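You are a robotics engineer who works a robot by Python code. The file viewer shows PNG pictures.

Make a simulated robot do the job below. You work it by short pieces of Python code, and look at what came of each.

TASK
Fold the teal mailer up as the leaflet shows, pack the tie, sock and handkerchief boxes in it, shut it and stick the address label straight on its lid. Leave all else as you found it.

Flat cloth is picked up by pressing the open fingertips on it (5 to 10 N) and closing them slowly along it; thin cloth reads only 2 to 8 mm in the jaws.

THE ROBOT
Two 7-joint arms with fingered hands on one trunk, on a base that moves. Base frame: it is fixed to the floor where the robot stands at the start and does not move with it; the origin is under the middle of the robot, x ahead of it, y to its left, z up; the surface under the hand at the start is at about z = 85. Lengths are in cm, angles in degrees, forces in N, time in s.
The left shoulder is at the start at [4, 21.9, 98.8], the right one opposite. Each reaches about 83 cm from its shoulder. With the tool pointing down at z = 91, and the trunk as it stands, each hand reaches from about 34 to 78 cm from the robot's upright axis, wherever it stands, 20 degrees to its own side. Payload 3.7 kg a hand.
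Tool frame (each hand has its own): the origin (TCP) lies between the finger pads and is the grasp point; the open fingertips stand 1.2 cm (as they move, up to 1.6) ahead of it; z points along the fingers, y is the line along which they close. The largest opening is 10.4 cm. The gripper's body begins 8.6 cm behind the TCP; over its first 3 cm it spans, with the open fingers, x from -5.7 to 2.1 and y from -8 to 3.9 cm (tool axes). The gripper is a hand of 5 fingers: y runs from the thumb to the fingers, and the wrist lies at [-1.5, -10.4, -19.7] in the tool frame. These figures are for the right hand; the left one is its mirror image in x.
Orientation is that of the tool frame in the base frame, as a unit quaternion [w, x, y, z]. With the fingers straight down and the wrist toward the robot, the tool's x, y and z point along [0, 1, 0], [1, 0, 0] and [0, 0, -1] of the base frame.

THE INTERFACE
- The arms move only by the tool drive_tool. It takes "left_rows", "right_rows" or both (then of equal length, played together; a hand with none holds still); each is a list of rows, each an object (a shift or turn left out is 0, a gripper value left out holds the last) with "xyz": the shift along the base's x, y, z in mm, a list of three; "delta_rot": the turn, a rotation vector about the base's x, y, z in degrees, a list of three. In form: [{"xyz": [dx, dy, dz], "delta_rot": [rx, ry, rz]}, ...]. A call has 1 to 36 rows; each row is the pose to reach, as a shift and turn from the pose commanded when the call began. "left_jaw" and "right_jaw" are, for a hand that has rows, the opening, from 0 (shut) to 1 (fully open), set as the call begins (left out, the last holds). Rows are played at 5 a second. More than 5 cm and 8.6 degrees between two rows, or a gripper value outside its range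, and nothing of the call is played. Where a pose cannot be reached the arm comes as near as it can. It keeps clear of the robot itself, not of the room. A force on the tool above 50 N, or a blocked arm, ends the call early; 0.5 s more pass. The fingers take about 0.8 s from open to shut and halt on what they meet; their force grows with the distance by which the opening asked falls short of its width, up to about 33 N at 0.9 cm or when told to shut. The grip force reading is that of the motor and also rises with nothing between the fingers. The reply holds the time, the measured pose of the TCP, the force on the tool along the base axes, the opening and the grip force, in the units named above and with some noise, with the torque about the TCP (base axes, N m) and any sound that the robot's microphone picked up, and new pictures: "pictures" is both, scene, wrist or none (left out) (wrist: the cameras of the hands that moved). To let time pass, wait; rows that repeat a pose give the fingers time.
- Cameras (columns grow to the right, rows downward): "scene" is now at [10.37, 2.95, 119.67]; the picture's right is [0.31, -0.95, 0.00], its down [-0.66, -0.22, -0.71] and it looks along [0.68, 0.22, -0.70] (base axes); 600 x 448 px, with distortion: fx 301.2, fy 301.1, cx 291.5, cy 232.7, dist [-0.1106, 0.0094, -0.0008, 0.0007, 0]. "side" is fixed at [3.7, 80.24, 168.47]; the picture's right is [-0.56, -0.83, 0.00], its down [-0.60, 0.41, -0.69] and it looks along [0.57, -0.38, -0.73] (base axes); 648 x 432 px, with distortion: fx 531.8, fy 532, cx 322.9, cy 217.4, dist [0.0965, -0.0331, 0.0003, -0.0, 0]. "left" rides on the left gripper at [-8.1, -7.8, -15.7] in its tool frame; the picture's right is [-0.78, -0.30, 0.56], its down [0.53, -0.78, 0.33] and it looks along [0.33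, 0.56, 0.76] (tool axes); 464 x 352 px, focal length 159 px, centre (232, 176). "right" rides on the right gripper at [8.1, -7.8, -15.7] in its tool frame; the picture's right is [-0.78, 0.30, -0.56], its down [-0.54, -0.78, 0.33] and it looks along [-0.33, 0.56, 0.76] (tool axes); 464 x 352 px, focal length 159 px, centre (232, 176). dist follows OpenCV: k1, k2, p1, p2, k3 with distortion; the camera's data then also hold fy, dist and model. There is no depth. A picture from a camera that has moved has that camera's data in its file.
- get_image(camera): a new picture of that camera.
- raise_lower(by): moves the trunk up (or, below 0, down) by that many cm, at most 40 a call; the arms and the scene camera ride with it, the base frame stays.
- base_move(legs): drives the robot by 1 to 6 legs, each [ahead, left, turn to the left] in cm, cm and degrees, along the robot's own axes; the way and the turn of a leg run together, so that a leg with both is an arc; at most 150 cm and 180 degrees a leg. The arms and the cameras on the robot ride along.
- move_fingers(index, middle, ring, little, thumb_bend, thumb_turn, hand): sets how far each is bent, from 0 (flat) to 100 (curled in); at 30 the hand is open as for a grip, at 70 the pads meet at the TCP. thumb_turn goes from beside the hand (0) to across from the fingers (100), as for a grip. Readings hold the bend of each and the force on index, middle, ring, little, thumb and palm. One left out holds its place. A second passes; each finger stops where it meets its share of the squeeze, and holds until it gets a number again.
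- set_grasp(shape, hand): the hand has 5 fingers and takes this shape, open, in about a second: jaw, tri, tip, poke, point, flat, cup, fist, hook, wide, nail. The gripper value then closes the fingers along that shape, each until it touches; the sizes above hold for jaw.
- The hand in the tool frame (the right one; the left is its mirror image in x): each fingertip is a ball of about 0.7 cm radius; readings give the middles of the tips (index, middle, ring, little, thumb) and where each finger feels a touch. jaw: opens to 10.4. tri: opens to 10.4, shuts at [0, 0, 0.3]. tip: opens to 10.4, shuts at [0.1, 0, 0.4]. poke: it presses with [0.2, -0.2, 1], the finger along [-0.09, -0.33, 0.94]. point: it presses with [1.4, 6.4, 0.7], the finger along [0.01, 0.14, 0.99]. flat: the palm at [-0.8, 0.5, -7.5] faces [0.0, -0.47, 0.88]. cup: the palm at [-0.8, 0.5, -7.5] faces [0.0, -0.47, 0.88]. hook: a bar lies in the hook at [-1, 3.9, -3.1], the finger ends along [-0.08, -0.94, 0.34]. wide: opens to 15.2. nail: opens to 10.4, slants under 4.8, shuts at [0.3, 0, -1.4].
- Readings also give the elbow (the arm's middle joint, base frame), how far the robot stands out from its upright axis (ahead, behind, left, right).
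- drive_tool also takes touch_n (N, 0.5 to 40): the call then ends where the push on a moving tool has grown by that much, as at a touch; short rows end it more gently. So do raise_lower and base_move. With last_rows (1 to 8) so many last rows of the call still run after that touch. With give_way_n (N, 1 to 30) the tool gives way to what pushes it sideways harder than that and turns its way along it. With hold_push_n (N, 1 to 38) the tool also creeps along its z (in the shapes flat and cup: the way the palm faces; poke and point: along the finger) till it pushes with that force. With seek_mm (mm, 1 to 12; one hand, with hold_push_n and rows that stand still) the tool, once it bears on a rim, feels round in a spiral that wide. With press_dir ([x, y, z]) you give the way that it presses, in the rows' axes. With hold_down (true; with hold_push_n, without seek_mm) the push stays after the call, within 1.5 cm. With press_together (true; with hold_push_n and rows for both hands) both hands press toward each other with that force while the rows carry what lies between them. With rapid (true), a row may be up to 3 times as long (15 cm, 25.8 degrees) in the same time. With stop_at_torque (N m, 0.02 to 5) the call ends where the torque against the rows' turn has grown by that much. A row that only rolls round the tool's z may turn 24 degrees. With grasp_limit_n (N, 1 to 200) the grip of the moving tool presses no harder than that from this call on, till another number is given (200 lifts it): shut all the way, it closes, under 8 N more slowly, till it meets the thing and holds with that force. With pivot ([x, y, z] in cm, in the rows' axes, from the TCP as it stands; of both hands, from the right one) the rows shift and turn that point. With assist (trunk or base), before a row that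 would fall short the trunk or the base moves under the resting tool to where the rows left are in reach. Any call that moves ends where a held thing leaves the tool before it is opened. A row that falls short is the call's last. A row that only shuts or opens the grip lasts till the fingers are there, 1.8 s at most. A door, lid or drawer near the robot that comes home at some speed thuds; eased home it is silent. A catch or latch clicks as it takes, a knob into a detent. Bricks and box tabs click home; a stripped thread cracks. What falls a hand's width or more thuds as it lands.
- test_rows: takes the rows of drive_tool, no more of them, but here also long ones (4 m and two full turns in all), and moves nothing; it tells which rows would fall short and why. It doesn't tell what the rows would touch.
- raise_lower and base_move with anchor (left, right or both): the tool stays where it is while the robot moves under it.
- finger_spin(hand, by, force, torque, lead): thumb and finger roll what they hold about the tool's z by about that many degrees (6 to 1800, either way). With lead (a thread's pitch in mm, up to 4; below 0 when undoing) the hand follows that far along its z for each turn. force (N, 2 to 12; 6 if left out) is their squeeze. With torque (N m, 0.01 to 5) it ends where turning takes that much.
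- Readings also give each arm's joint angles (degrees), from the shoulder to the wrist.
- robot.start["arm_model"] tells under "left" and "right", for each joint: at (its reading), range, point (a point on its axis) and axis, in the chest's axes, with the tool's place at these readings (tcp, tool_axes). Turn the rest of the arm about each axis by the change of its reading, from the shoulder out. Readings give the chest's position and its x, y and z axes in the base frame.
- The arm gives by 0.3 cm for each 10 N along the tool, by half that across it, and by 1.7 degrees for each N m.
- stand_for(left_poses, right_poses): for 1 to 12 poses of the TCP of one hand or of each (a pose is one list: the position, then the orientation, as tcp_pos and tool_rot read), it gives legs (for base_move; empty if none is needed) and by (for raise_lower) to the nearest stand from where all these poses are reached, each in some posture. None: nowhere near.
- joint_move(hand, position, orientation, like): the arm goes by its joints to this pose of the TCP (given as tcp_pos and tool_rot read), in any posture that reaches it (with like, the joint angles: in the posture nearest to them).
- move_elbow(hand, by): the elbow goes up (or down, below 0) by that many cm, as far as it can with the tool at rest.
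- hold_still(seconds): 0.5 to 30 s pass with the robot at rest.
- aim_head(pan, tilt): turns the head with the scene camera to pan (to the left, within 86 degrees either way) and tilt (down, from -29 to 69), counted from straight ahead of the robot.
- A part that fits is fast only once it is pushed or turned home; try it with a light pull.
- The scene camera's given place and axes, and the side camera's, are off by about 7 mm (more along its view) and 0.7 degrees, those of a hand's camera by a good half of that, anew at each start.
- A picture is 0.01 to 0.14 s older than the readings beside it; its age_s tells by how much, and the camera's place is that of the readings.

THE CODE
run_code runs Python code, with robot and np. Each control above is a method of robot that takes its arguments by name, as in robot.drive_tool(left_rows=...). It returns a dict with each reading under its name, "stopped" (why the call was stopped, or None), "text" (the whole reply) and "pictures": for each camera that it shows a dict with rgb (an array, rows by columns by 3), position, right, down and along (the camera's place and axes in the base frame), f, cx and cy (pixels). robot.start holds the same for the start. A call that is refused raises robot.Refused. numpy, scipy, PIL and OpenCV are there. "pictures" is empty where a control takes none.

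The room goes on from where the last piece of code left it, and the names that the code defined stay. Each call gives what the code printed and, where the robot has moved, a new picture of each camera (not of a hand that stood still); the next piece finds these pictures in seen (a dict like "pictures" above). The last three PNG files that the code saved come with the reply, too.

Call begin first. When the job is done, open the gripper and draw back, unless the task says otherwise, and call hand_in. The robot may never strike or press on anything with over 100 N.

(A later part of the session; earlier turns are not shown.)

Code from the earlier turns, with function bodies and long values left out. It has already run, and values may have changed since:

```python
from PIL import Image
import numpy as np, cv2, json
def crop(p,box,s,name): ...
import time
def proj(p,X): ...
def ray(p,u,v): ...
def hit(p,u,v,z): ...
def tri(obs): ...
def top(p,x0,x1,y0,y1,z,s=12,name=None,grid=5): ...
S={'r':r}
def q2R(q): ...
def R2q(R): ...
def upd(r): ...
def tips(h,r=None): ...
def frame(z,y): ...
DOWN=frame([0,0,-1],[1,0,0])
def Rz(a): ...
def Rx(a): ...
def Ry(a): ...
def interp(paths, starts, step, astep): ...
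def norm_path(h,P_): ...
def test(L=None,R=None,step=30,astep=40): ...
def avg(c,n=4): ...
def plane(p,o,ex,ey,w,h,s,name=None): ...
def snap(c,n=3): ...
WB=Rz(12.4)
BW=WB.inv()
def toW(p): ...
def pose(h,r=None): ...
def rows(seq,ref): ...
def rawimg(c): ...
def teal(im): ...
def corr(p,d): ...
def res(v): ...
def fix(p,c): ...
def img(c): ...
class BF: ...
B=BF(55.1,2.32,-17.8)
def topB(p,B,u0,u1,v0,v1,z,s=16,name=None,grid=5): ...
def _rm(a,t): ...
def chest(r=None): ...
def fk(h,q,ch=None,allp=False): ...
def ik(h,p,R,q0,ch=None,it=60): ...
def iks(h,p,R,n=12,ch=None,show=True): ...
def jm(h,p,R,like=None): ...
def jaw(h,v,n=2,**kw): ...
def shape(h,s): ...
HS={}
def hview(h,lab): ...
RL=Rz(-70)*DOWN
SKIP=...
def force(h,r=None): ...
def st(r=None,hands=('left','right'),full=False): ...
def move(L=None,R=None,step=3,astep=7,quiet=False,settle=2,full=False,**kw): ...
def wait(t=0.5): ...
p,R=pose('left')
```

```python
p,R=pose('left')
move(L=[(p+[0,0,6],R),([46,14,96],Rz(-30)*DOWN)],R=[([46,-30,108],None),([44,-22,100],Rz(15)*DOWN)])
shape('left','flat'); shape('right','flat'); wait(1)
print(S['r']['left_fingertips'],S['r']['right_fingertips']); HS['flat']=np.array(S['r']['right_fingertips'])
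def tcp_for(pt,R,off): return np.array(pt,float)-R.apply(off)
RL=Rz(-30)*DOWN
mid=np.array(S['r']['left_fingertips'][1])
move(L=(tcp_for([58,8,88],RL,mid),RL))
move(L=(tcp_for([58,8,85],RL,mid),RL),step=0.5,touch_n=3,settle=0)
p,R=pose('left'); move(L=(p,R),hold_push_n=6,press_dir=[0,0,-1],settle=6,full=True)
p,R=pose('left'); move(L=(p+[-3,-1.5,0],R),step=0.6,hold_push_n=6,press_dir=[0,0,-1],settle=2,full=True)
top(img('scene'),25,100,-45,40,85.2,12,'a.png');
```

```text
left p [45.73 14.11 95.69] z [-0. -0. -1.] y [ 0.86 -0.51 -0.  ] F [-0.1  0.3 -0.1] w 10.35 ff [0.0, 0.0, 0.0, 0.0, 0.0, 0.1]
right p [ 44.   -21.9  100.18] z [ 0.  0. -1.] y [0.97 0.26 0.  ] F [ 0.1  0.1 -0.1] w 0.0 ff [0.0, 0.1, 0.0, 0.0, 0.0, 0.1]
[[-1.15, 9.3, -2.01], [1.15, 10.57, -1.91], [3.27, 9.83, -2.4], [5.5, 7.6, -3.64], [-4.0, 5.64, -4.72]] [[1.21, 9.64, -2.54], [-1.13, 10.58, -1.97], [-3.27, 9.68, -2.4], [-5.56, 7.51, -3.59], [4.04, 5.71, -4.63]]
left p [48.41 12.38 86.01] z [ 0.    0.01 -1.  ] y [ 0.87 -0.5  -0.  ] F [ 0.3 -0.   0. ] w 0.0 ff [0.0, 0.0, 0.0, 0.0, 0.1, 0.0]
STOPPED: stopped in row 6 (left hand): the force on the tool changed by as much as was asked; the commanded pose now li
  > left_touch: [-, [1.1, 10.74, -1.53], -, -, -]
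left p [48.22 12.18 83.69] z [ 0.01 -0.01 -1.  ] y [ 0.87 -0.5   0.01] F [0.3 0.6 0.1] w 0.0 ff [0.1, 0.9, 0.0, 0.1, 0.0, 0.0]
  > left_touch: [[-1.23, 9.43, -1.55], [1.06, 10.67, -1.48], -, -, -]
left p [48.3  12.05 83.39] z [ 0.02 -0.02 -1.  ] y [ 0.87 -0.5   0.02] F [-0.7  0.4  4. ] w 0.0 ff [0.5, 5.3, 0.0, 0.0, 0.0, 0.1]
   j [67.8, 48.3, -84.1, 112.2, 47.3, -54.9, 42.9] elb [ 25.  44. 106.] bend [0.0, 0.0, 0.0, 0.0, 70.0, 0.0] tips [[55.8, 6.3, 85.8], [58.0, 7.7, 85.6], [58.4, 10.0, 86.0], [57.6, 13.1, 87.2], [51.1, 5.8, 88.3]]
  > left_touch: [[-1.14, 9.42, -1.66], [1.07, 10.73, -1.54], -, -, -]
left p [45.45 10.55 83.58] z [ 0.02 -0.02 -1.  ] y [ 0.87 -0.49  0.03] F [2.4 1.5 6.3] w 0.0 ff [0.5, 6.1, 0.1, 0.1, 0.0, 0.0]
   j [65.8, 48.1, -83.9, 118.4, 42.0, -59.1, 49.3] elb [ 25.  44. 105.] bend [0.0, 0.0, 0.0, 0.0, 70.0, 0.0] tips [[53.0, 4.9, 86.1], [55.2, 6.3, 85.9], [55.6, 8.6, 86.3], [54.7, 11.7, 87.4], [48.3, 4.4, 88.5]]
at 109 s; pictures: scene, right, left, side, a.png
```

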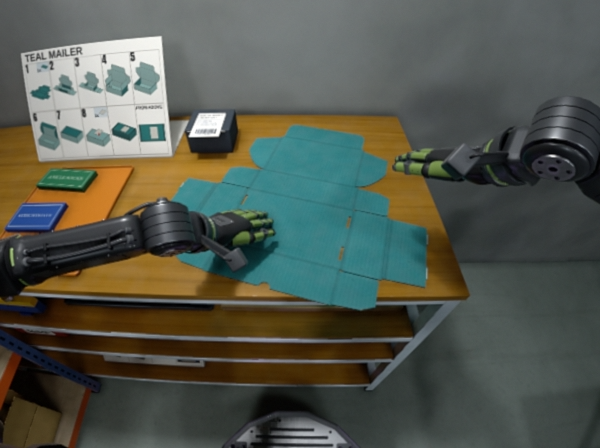

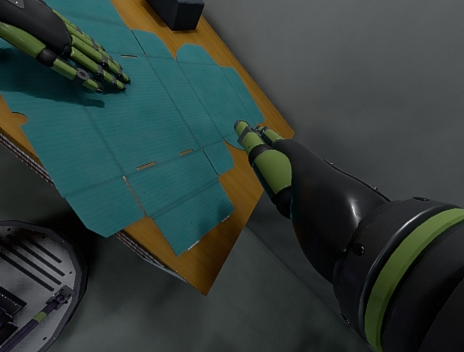

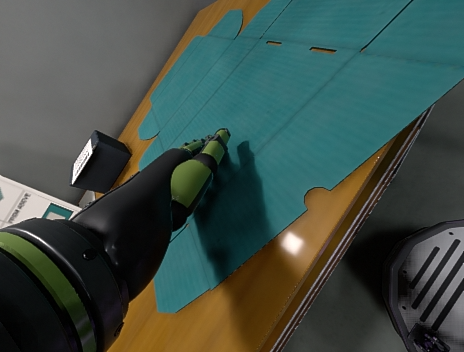

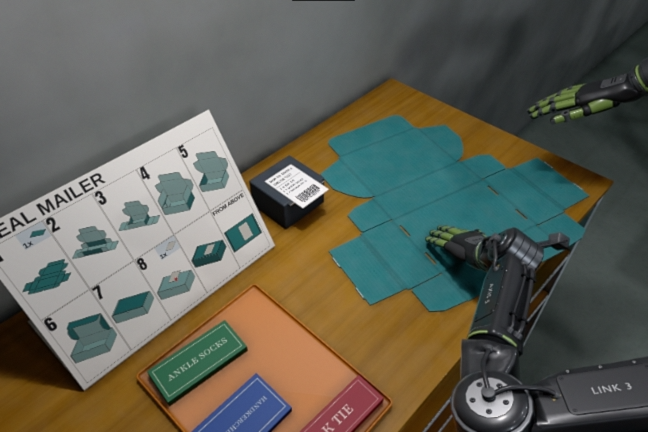

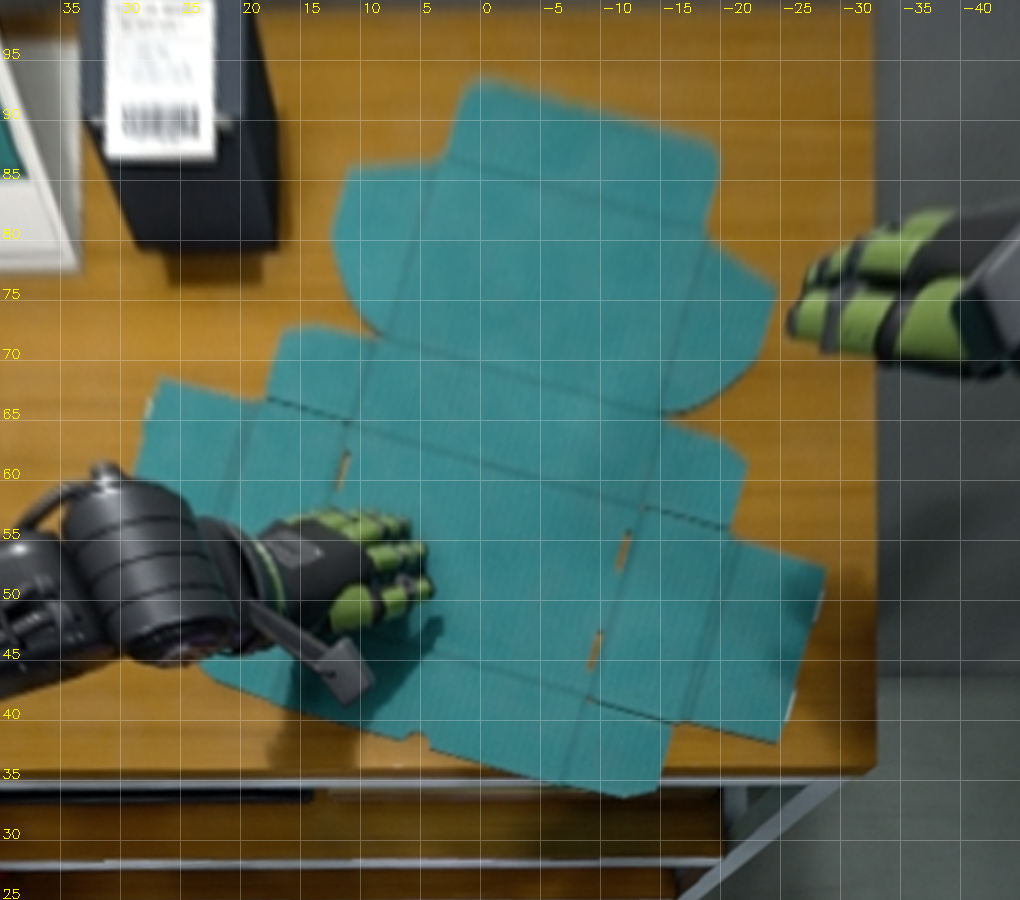

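```python
p,R=pose('left')
move(L=[(p+[0,0,6],R),([44,30,104],Rz(-20)*DOWN)],R=[(pose('right')[0],None),([42,-32,104],Rz(15)*DOWN)])
shape('left','poke'); shape('right','nail'); jaw('right',0.45,6)
# blank model: name:(parent, hinge point(u,v), fold direction (unit u,v pointing to the child), polygon)
def mirror(poly): return [(u,-v) for u,v in poly]
PAN={'base':(None,None,None,[(-8.15,-12.7),(8.15,-12.7),(8.15,12.7),(-8.15,12.7)]),
 'F':('base',(-8.15,0),(-1,0),[(-8.15,12.45),(-16,12.45),(-16,1),(-15.3,0.75),(-15,0),(-15.3,-0.75),(-16,-1),(-16,-12.45),(-8.15,-12.45)]),
 'K':('base',(8.15,0),(1,0),[(8.15,12.45),(16,12.45),(16,-12.45),(8.15,-12.45)]),
 'lid':('K',(16,0),(1,0),[(16,11.65),(31.8,11.65),(31.8,-11.65),(16,-11.65)]),
 'tuck':('lid',(31.8,0),(1,0),[(31.8,11.2),(37.5,11.15),(38.6,10.6),(39,9.5),(39,-9.5),(38.6,-10.6),(37.5,-11.15),(31.8,-11.2)])}
for sd_,sg in (('L',1),('R',-1)):
    m=(lambda x:x) if sg==1 else mirror
    ear=[(8.5,12.45),(8.5,20.2),(14.2,20.2),(15.5,17.8),(15.8,12.45)]
    PAN['eK'+sd_]=('K',(0,12.45*sg),(0,sg),m(ear))
    PAN['eF'+sd_]=('F',(0,12.45*sg),(0,sg),m([(-u,v) for u,v in ear]))
    PAN['o'+sd_]=('base',(0,12.75*sg),(0,sg),m([(-8.2,12.7),(-8.2,20.55),(8.2,20.55),(8.2,12.7)]))
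    PAN['s'+sd_]=('o'+sd_,(0,20.55*sg),(0,sg),m([(-7.9,20.55),(-7.9,21.3),(7.9,21.3),(7.9,20.55)]))
    PAN['i'+sd_]=('s'+sd_,(0,21.3*sg),(0,sg),m([(-7.9,21.3),(-7.6,28.9),(7.6,28.9),(7.9,21.3)]))
    PAN['d'+sd_]=('lid',(0,11.65*sg),(0,sg),m([(16.2,11.65),(16.7,13.5),(18,15),(20.3,16.9),(23,18.55),(28.7,18.55),(31,11.65)]))
HZ=0.12
def panelT(M):
    Ts={'base':(Rz(M['yaw']).as_matrix(),np.array([M['x'],M['y'],85.0+HZ+M.get('dz',0)]))}
    for n,(par,hp,d,poly) in PAN.items():
        if par is None: continue
        Rp,tp=Ts[par]; ax=np.cross([d[0],d[1],0],[0,0,1]); Rl_=_rm(ax,np.radians(M.get(n,0))); h=np.array([hp[0],hp[1],0])
        Ts[n]=(Rp@Rl_,tp+Rp@(h-Rl_@h))
    return Ts
def pt(M,n,u,v,w=0):
    R_,t=panelT(M)[n]; return R_@np.array([u,v,w])+t
DENSE={}
for n,(_,_,_,poly) in PAN.items():
    P_=np.array(poly); o=[]
    for a,b in zip(P_,np.roll(P_,-1,0)):
        k=max(1,int(np.linalg.norm(b-a)/4)); o+=[a+(b-a)*i/k for i in range(k)]
    DENSE[n]=np.c_[np.array(o),np.zeros(len(o))]
def polys(M):
    Ts=panelT(M); return {n:DENSE[n]@Ts[n][0].T+Ts[n][1] for n in PAN}
def classes(p):
    im=cv2.GaussianBlur(p['rgb'],(0,0),0.6).astype(np.float32)+3; r_,g,b=im[...,0],im[...,1],im[...,2]; sm=r_+g+b
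    t=((g+b)/2-r_)/sm; te=(t>0.09)&(np.abs(g-b)/sm<0.09)&(sm>45)
    wood=((r_-b)/sm>0.2)&(r_>g*1.1)&(sm>60)
    return te,wood
def render(p,Ps,k=2):
    m=np.zeros((p['rgb'].shape[0]*k,p['rgb'].shape[1]*k),np.uint8)
    for n,X in Ps.items():
        uv=proj(p,X)
        if np.abs(uv).max()>3000: continue
        cv2.fillPoly(m,[np.round(((uv+0.5)*k-0.5)*16).astype(np.int32)],1,cv2.LINE_8,4)
    return m
def fit(M,pics,keys,steps=(2,1,0.5,0.25,0.12)):
    W=[]
    for p in pics:
        te,wood=classes(p); w=np.where(te,-1.0,np.where(wood,1.0,0.12)).astype(np.float32); W.append(cv2.resize(w,None,fx=2,fy=2,interpolation=cv2.INTER_LINEAR))
    def cost(M):
        Ps=polys(M); return sum(cv2.mean(w,render(p,Ps))[0]*1*0+float(w[render(p,Ps)>0].sum()) if False else float((w*render(p,Ps)).sum()) for p,w in zip(pics,W))
    M=dict(M); c=cost(M)
    for s_ in steps:
        for rep in range(6):
            ch=False
            for k in keys:
                d=s_*{'x':0.4,'y':0.4,'yaw':0.8,'dz':0.3}.get(k,4)
                for sg in (1,-1):
                    while True:
                        N=dict(M); N[k]=M.get(k,0)+sg*d; c2=cost(N)
                        if c2<c: M,c,ch=N,c2,True
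                        else: break
            if not ch: break
    print({k:round(M.get(k,0),2) for k in keys}); return M
def overlay(p,M,box=None,k=3,lines=True,gam=0.75):
    Ps=polys(M); H,Wd=p['rgb'].shape[:2]
    if box is None:
        uv=np.vstack([proj(p,X) for X in Ps.values()]); box=(int(max(0,uv[:,0].min()-15)),int(max(0,uv[:,1].min()-15)),int(min(Wd,uv[:,0].max()+15)),int(min(H,uv[:,1].max()+15)))
    im=p['rgb'][box[1]:box[3],box[0]:box[2]]
    if k is None: k=min(700/im.shape[1],640/im.shape[0])
    im=cv2.resize(im,None,fx=k,fy=k,interpolation=cv2.INTER_CUBIC); im=(255*(im/255.)**gam).astype(np.uint8)
    if lines:
        ov=im.copy()
        for n,X in Ps.items():
            uv=proj(p,X)
            if np.abs(uv).max()>3000: continue
            cv2.polylines(ov,[np.round(((uv+0.5-box[:2])*k-0.5)*16).astype(np.int32)],True,(255,40,40),1,cv2.LINE_AA,4)
        im=cv2.addWeighted(ov,0.6,im,0.4,0)
    return im
def show(pics,M,name='a.png',lines=True):
    ims=[overlay(p,M,k=None,lines=lines) for p in pics]; cols=2 if len(ims)>1 else 1
    hs=[max(i.shape[0] for i in ims[j:j+cols]) for j in range(0,len(ims),cols)]
    out=np.zeros((sum(hs),705*cols,3),np.uint8)
    for j,im in enumerate(ims):
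        y=sum(hs[:j//cols]); x=705*(j%cols); out[y:y+im.shape[0],x:x+im.shape[1]]=im[:,:705]
    Image.fromarray(out).save(name)
def allpics(cs=('scene','side','left','right')): return [img(c) for c in cs]
M={'x':53,'y':1.3,'yaw':-15}
PX=allpics(); t0=time.time(); M=fit(M,PX,['x','y','yaw']); print(time.time()-t0); show(PX,M)
def getB(): return BF(M['x'],M['y'],M['yaw'])
B=getB()
```

```text
left p [ 43.75  29.95 103.53] z [-0.03  0.   -1.  ] y [ 0.94 -0.35 -0.03] F [-0.1  0.5  0.3] w 0.0 ff [0.0, 0.0, 0.0, 0.1, 0.0, 0.0]
right p [ 42.   -31.93 103.9 ] z [ 0.  0. -1.] y [0.97 0.26 0.  ] F [-0.1 -0.  -0.1] w 0.0 ff [0.0, 0.0, 0.0, 0.0, 0.0, 0.1]
{'x': 53.05, 'y': 0.85, 'yaw': -15.8}
1.1765024662017822
at 116 s; pictures: scene, right, left, side, a.png
```

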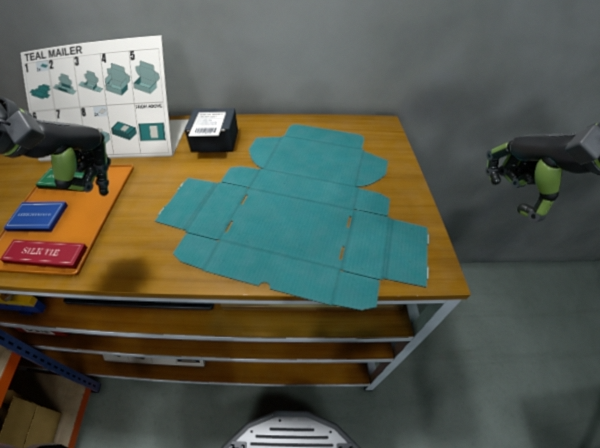

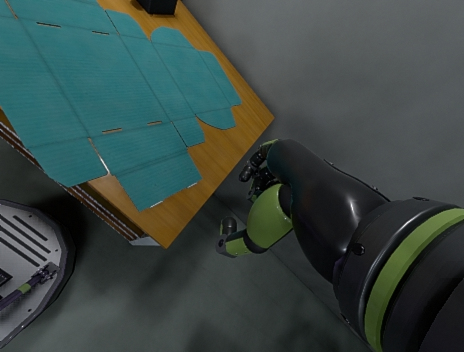

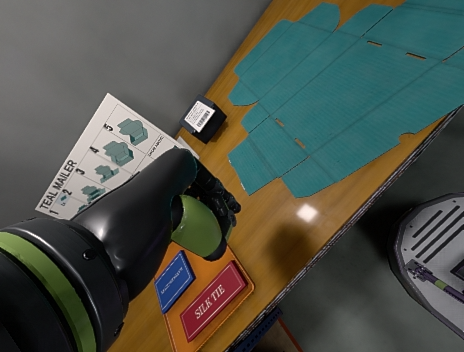

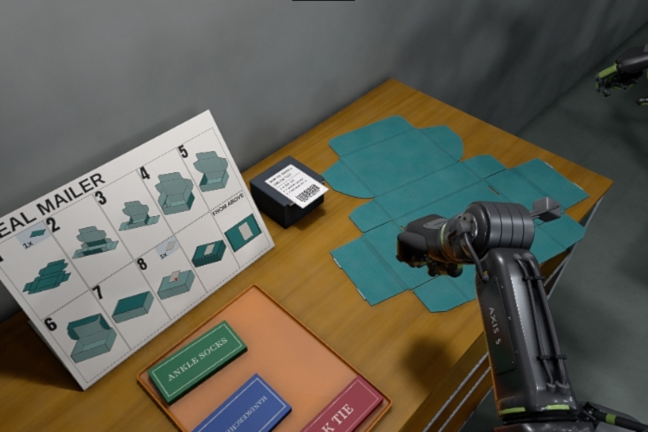

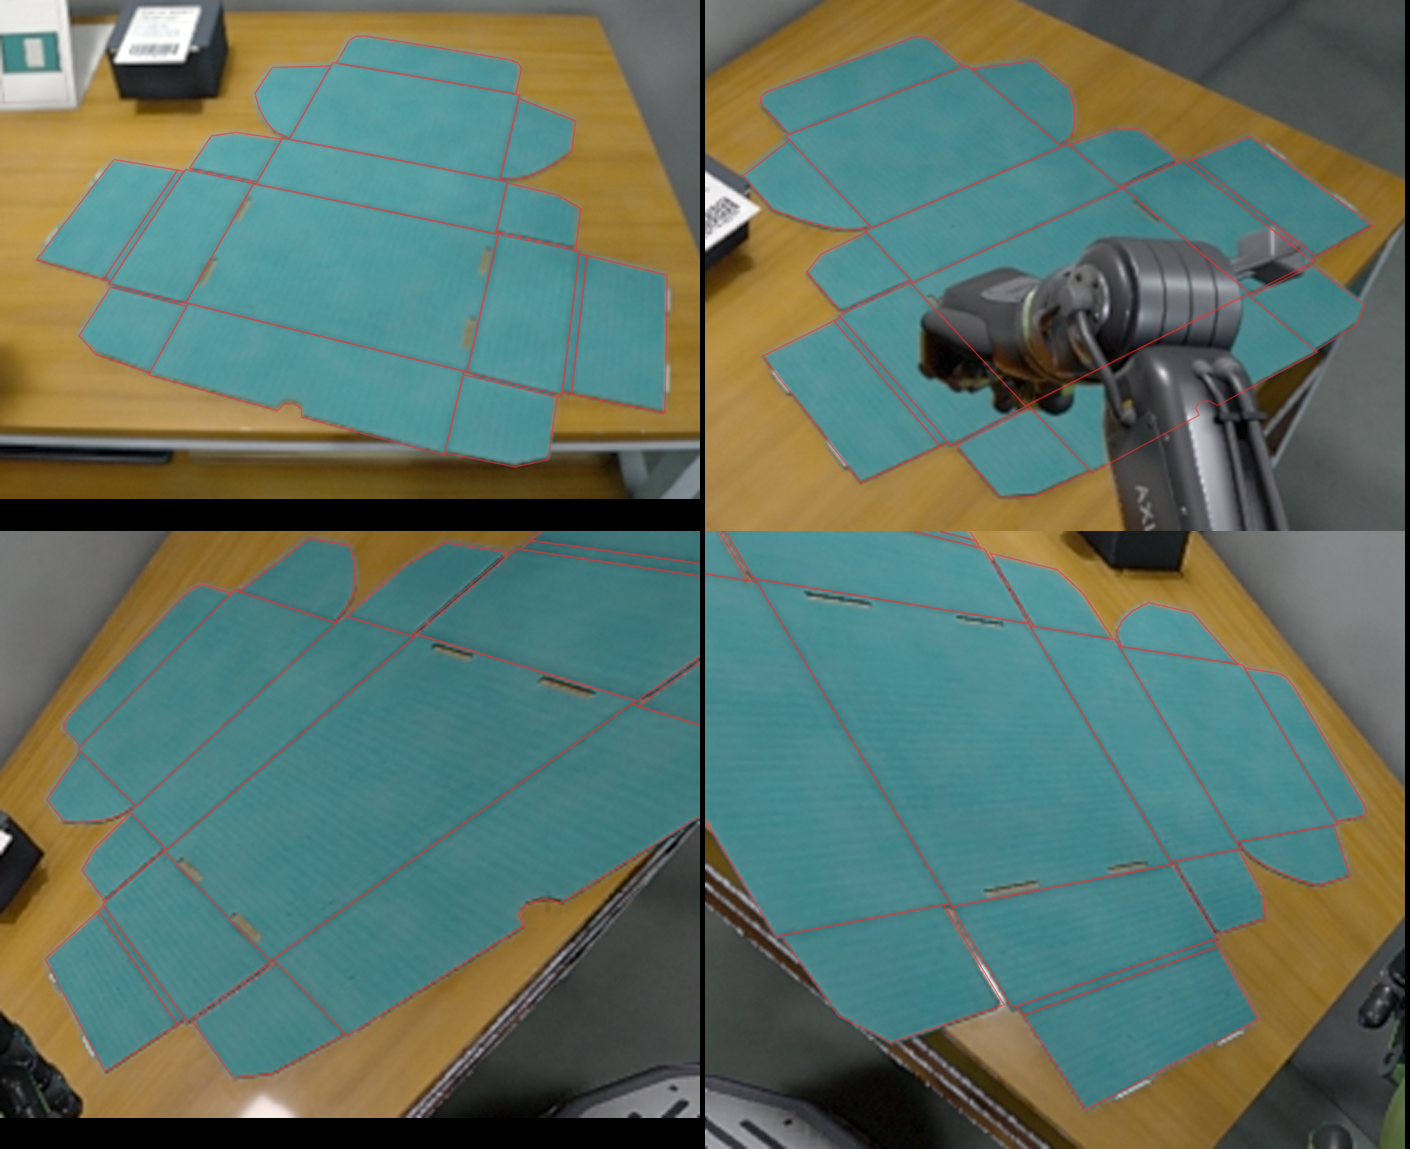

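```python
shape('right','poke'); shape('left','nail'); jaw('left',0.45,8)
def off(h,i): return np.array(S['r'][h+'_fingertips'][i])
def RB(yaw,pitch=0,roll=0): return Rz(M['yaw']+yaw)*DOWN*Rx(-pitch)*Ry(roll)
def hold(h,uv,R,N=12,via=None,z0=3.0):
    o=off(h,0); B=getB(); k={'left':'L','right':'R'}[h]
    move(**{k:(via or [])+[(tcp_for(B(uv[0],uv[1],z0),R,o),R)]},quiet=True)
    if S['r']['stopped'] or 'out of reach' in S['r']['text']: st(hands=(h,),full=True); raise Exception('hold approach')
    move(**{k:(tcp_for(B(uv[0],uv[1],0.3),R,o),R)},step=0.5,touch_n=3,settle=0,quiet=True)
    p,_=pose(h); move(**{k:(p,pose(h)[1])},hold_push_n=N,press_dir=[0,0,-1],hold_down=True,settle=8,full=True)
print(off('left',4),off('left',0),off('right',0))
Rh=RB(75)
hold('right',(3,-7),Rh,via=[([48,-18,100],RB(55))])
Rn=RB(0,4); th=off('left',4)
move(L=[([42,20,98],Rn),(tcp_for(B(-17.4,5,2.5),Rn,th),Rn)],full=True)
move(L=(tcp_for(B(-17.4,5,0.2),Rn,th),Rn),step=0.4,touch_n=2,settle=0,full=True)
wait(); st(full=True)
PX=allpics(); crop(PX[2],(150,100,330,300),5,'a.png'); crop(PX[3],(0,100,300,352),4,'b.png')
```

```text
[-0.04 -3.06 -1.44] [-0.16  3.05 -1.37] [ 0.16 -0.07  0.31]
  > right_still pressing with: 12
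  > right_touch: [[0.52, 0.1, 1.04], -, -, -, -]
right p [54.11 -6.53 86.29] z [ 0.    0.01 -1.  ] y [0.52 0.86 0.01] F [-0.6 -0.6 10.4] w 0.01 ff [13.0, 0.1, 0.0, 0.0, 0.0, 0.0]
   j [74.0, 34.6, -81.5, 86.9, 83.1, -51.4, -9.8] elb [ 30. -38. 107.] bend [71.0, 93.0, 95.0, 96.0, 100.0, 100.0] tips [[53.7, -6.5, 86.1], [54.7, -7.4, 91.0], [55.9, -8.5, 91.8], [56.8, -9.2, 92.5], [53.3, -6.6, 90.3]]
  > right_still pressing with: 12
  > right_touch: [[0.46, 0.46, 0.99], -, -, -, -]
left p [40.5   9.7  86.35] z [ 0.07 -0.01 -1.  ] y [ 0.96 -0.28  0.07] F [0.4 0.  0. ] w 4.72 ff [0.0, 0.0, 0.0, 0.1, 0.0, 0.0]
   j [65.8, 45.9, -85.1, 132.5, 30.2, -78.5, 72.9] elb [ 26.  43. 105.] bend [61.0, 93.0, 95.0, 96.0, 39.0, 100.0] tips [[43.3, 8.7, 87.9], [40.0, 10.7, 91.1], [40.2, 12.3, 92.0], [40.3, 13.5, 92.6], [37.5, 10.5, 87.6]]
STOPPED: stopped in row 6 (left hand): the force on the tool changed by as much as was asked; the commanded pose now li
  > left_touch: [-, -, -, -, [0.29, -2.67, -0.63]]
  > right_still pressing with: 12
  > right_touch: [[0.54, 0.36, 1.07], -, -, -, -]
left p [41.03  9.41 84.65] z [ 0.07 -0.02 -1.  ] y [ 0.96 -0.26  0.07] F [-0.3 -0.5  1.4] w 4.72 ff [0.0, 0.0, 0.0, 0.1, 0.4, 0.0]
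   j [63.4, 45.4, -85.9, 130.4, 27.2, -76.7, 73.4] elb [ 25.  43. 104.] bend [61.0, 93.0, 95.0, 96.0, 39.0, 100.0] tips [[43.8, 8.5, 86.2], [40.5, 10.5, 89.4], [40.7, 12.1, 90.2], [40.8, 13.3, 90.8], [38.0, 10.2, 85.9]]
  > left_touch: [-, -, -, -, [0.23, -2.67, -0.62]]
  > right_still pressing with: 12
  > right_touch: [[0.49, 0.35, 1.08], -, -, -, -]
left p [40.93  9.41 84.65] z [ 0.07 -0.02 -1.  ] y [ 0.96 -0.26  0.07] F [ 0.3 -0.1  0.9] w 4.72 ff [0.0, 0.0, 0.1, 0.1, 0.9, 0.1]
   j [63.3, 45.4, -85.9, 130.5, 27.1, -76.8, 73.4] elb [ 25.  43. 104.] bend [61.0, 93.0, 95.0, 96.0, 39.0, 100.0] tips [[43.7, 8.5, 86.2], [40.4, 10.5, 89.4], [40.6, 12.1, 90.2], [40.7, 13.3, 90.8], [37.9, 10.2, 85.9]]
right p [54.02 -6.78 86.28] z [-0.    0.01 -1.  ] y [0.51 0.86 0.01] F [-4.5 -2.9 12.8] w 0.01 ff [12.8, 0.0, 0.0, 0.1, 0.1, 0.1]
   j [73.9, 34.7, -81.6, 86.9, 83.2, -51.4, -9.9] elb [ 30. -38. 107.] bend [71.0, 93.0, 95.0, 96.0, 100.0, 100.0] tips [[53.8, -6.7, 86.0], [54.6, -7.6, 91.0], [55.8, -8.8, 91.8], [56.8, -9.4, 92.5], [53.4, -6.8, 90.4]]
at 135 s; pictures: scene, right, left, side, a.png, b.png
```

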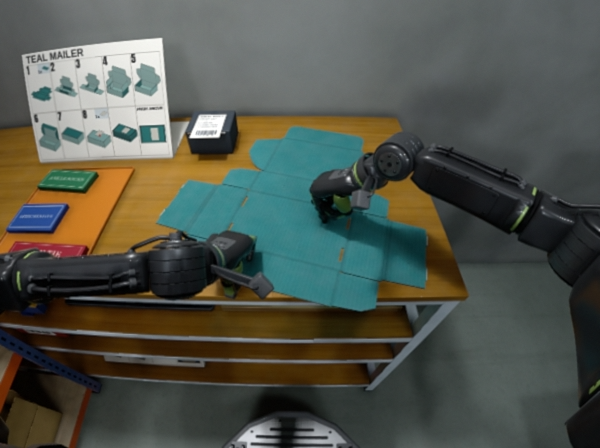

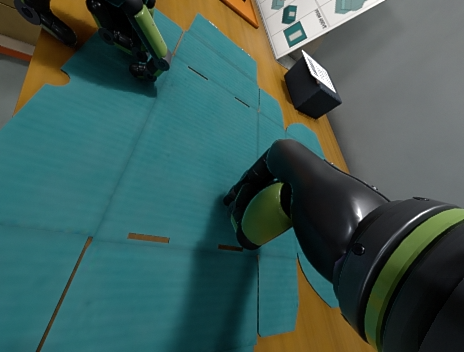

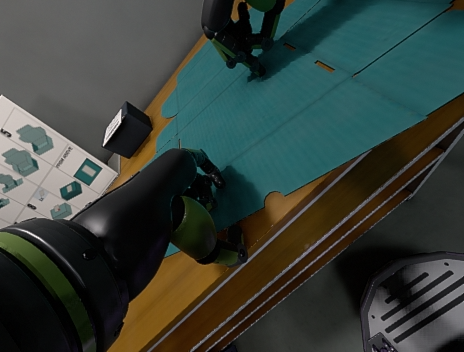

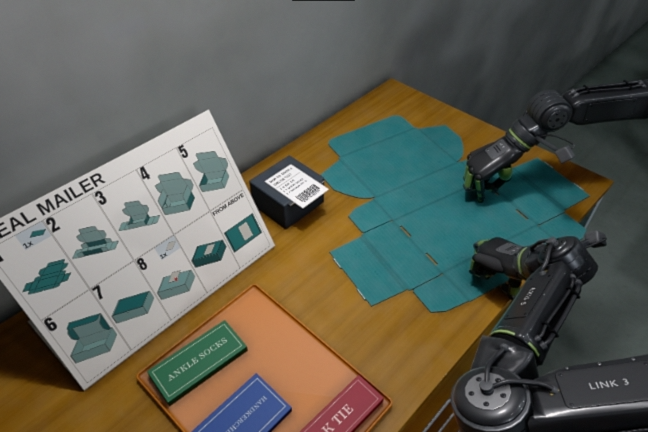

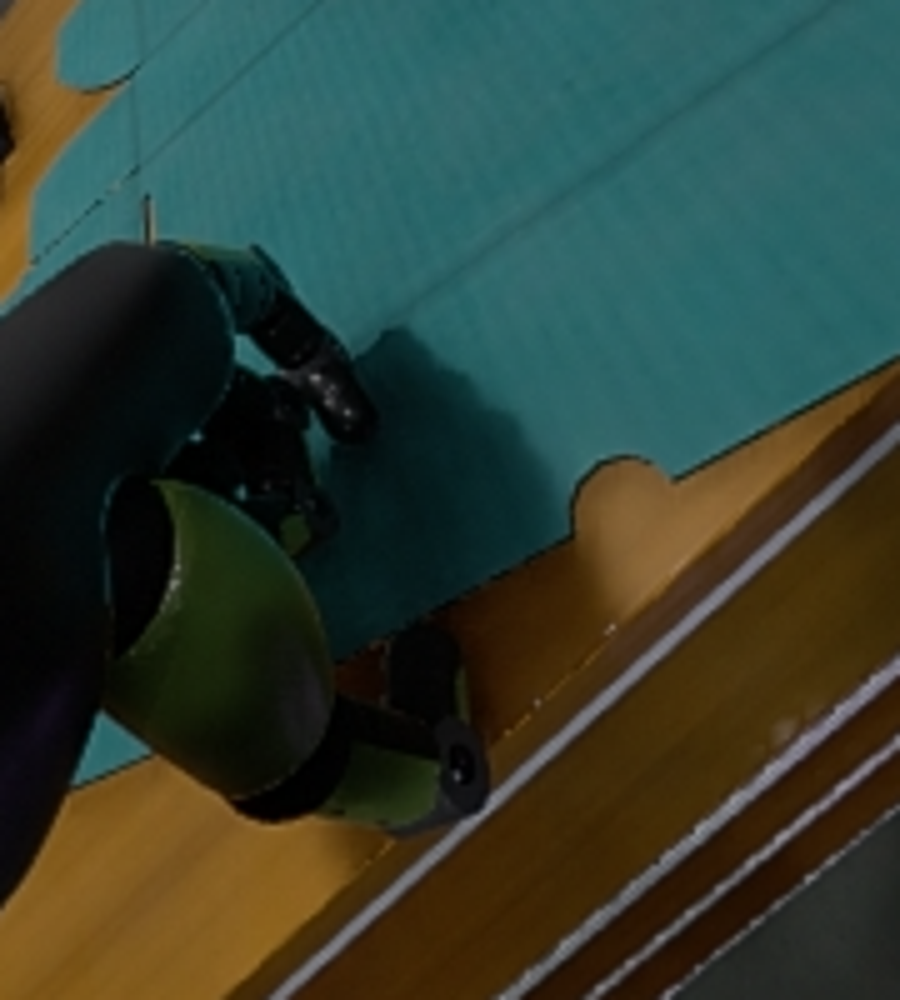

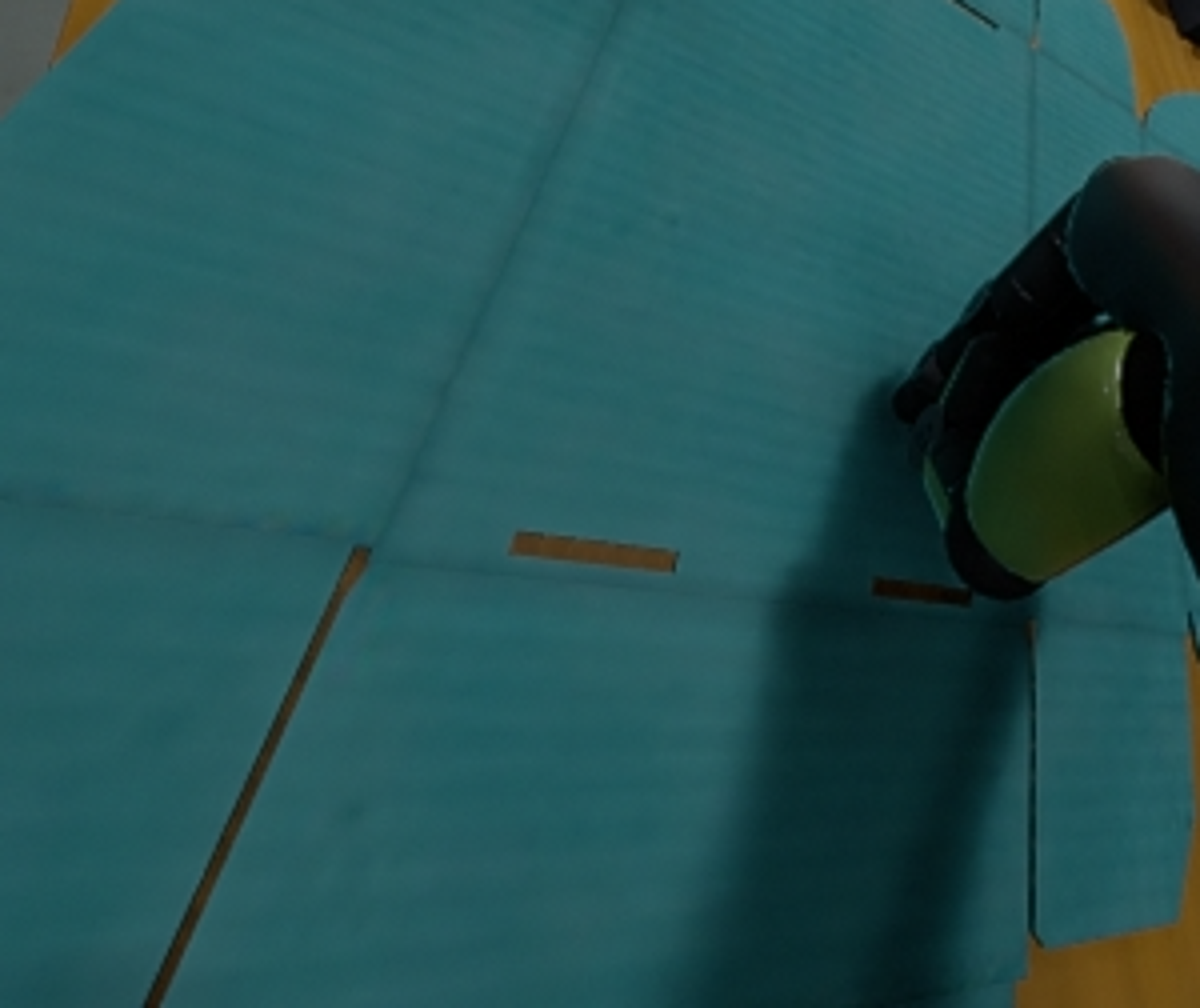

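```python
def tw(h):
    t=S['r'].get(h+'_touch'); return t
uB=B.R.apply([1,0,0]); vB=B.R.apply([0,1,0]); Z=np.array([0,0,1.])
for i in range(5):
    p,R=pose('left')
    move(L=(p+uB*0.35,R),step=0.2,hold_push_n=2.5,press_dir=[0,0,-1],settle=3,quiet=True)
    r=S['r']; print(B.inv(tips('left')[4]),B.R.inv().apply(force('left')).round(1),r['left_finger forces'],r.get('left_touch'),r['left_bend'],r['stopped'])
    if abs(force('left')@uB)>6: break
PX=allpics(); crop(PX[2],(170,160,300,290),7,'a.png'); crop(PX[3],(0,0,100,80),9,'b.png')
```

```text
[-16.77   4.87   0.91] [ 0.3 -0.5  2. ] [0.1, 0.0, 0.0, 0.0, 2.4, 0.0] [None, None, None, None, [0.19, -2.7, -0.55]] [61.0, 93.0, 95.0, 96.0, 39.0, 100.0] None
[-16.72   5.02   0.69] [-1.3  0.2  2.1] [0.0, 0.0, 0.0, 0.0, 2.6, 0.1] [None, None, None, None, [0.12, -2.57, -0.76]] [61.0, 93.0, 95.0, 96.0, 39.0, 100.0] None
[-16.48   5.01   0.78] [-5.3  1.1  3.5] [0.0, 0.1, 0.0, 0.0, 7.1, 0.1] [None, None, None, None, [0.14, -2.74, -0.73]] [61.0, 93.0, 95.0, 96.0, 39.0, 100.0] None
[-15.91   5.     0.93] [-7.1  2.1  2.2] [0.0, 0.1, 0.0, 0.0, 8.4, 0.0] [None, None, None, None, [0.15, -2.6, -0.79]] [61.0, 93.0, 95.0, 96.0, 39.0, 100.0] None
at 140 s; pictures: scene, left, side, a.png, b.png
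```

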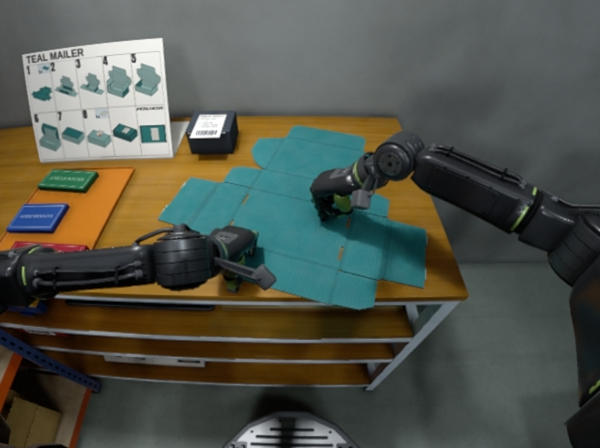

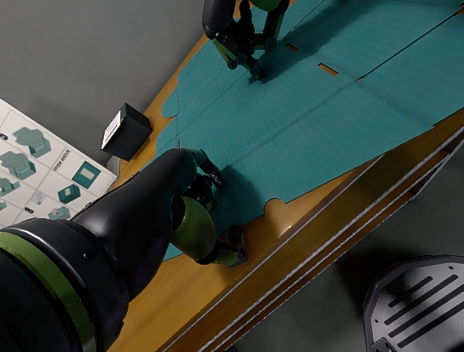

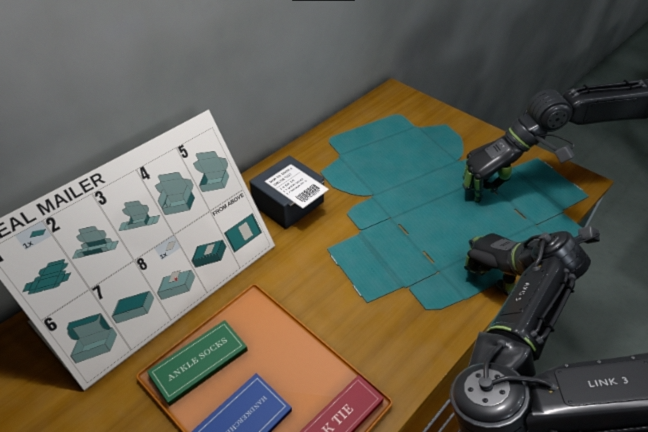

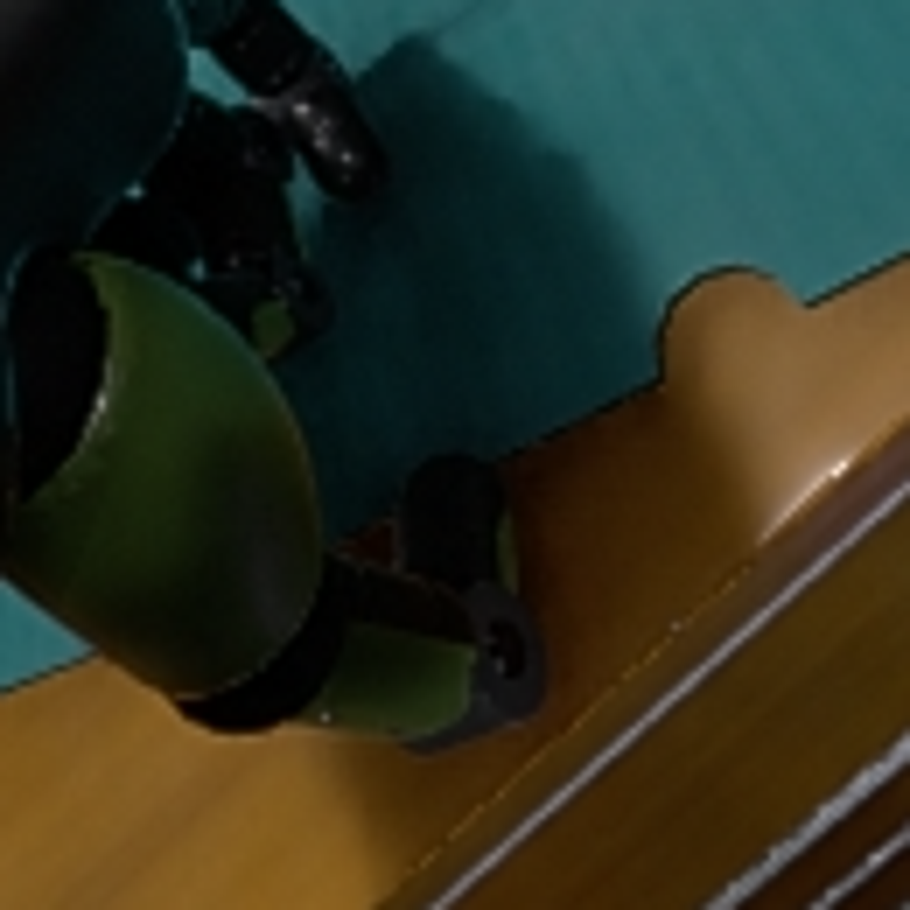

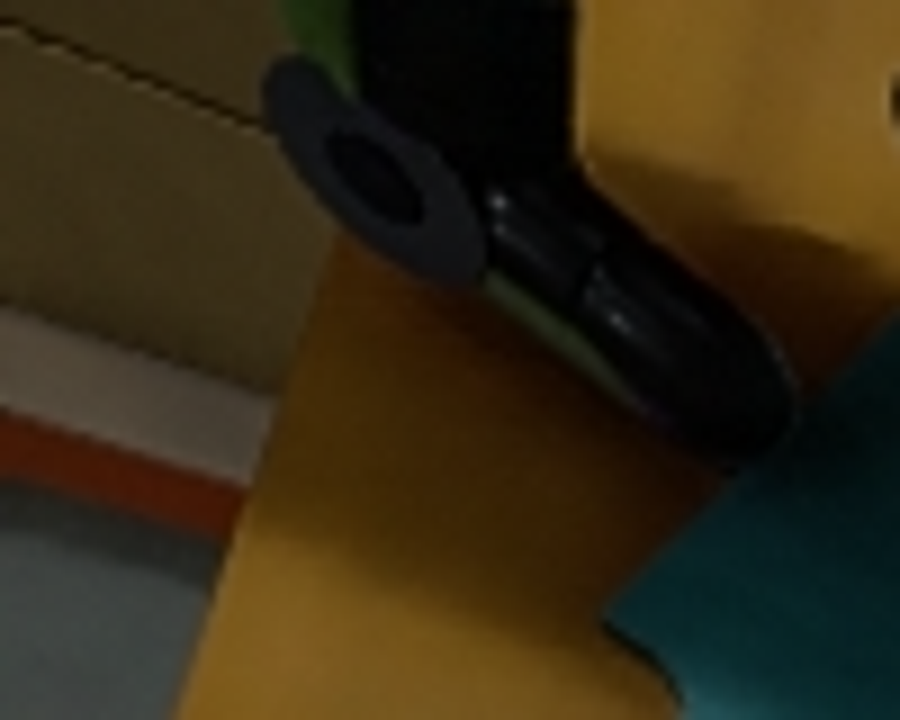

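```python
M=fit(M,PX,['x','y','yaw']); B=getB(); uB=B.R.apply([1,0,0]); vB=B.R.apply([0,1,0])
p0,R0=pose('left')
def rep(h,i):
    r=S['r']; print(B.inv(tips(h)[i]),'F',B.R.inv().apply(force(h)).round(1),r[h+'_finger forces'],[t for t in r.get(h+'_touch',[]) if t],r['stopped'])
for a in (4,8,13,20):
    t=np.radians(a); move(L=(p0+uB*7.85*(1-np.cos(t))+Z*7.85*np.sin(t),R0),step=0.3,settle=3,quiet=True); rep('left',4)
PX=allpics(); crop(PX[2],(170,160,300,290),7,'a.png'); M=fit(M,PX,['x','y','yaw','F']); show(PX,M,'b.png')
```

```text
{'x': 53.55, 'y': 0.95, 'yaw': -17.0}
[-16.46   4.54   1.  ] F [-4.1  0.9 -1. ] [0.0, 0.0, 0.0, 0.0, 4.4, 0.1] [[0.21, -2.55, -0.57]] None
[-16.21   4.27   2.19] F [-0.1  0.1  0. ] [0.0, 0.0, 0.1, 0.1, 0.0, 0.0] [] None
[-16.31   4.46   2.72] F [-0.1 -0.2  0.3] [0.0, 0.0, 0.0, 0.1, 0.0, 0.1] [] None
[-16.13   4.37   3.55] F [-0.1  0.  -0.2] [0.0, 0.0, 0.1, 0.0, 0.0, 0.1] [] None
{'x': 53.6, 'y': 0.75, 'yaw': -17.3, 'F': 3.0}
at 145 s; pictures: scene, left, side, a.png, b.png
```

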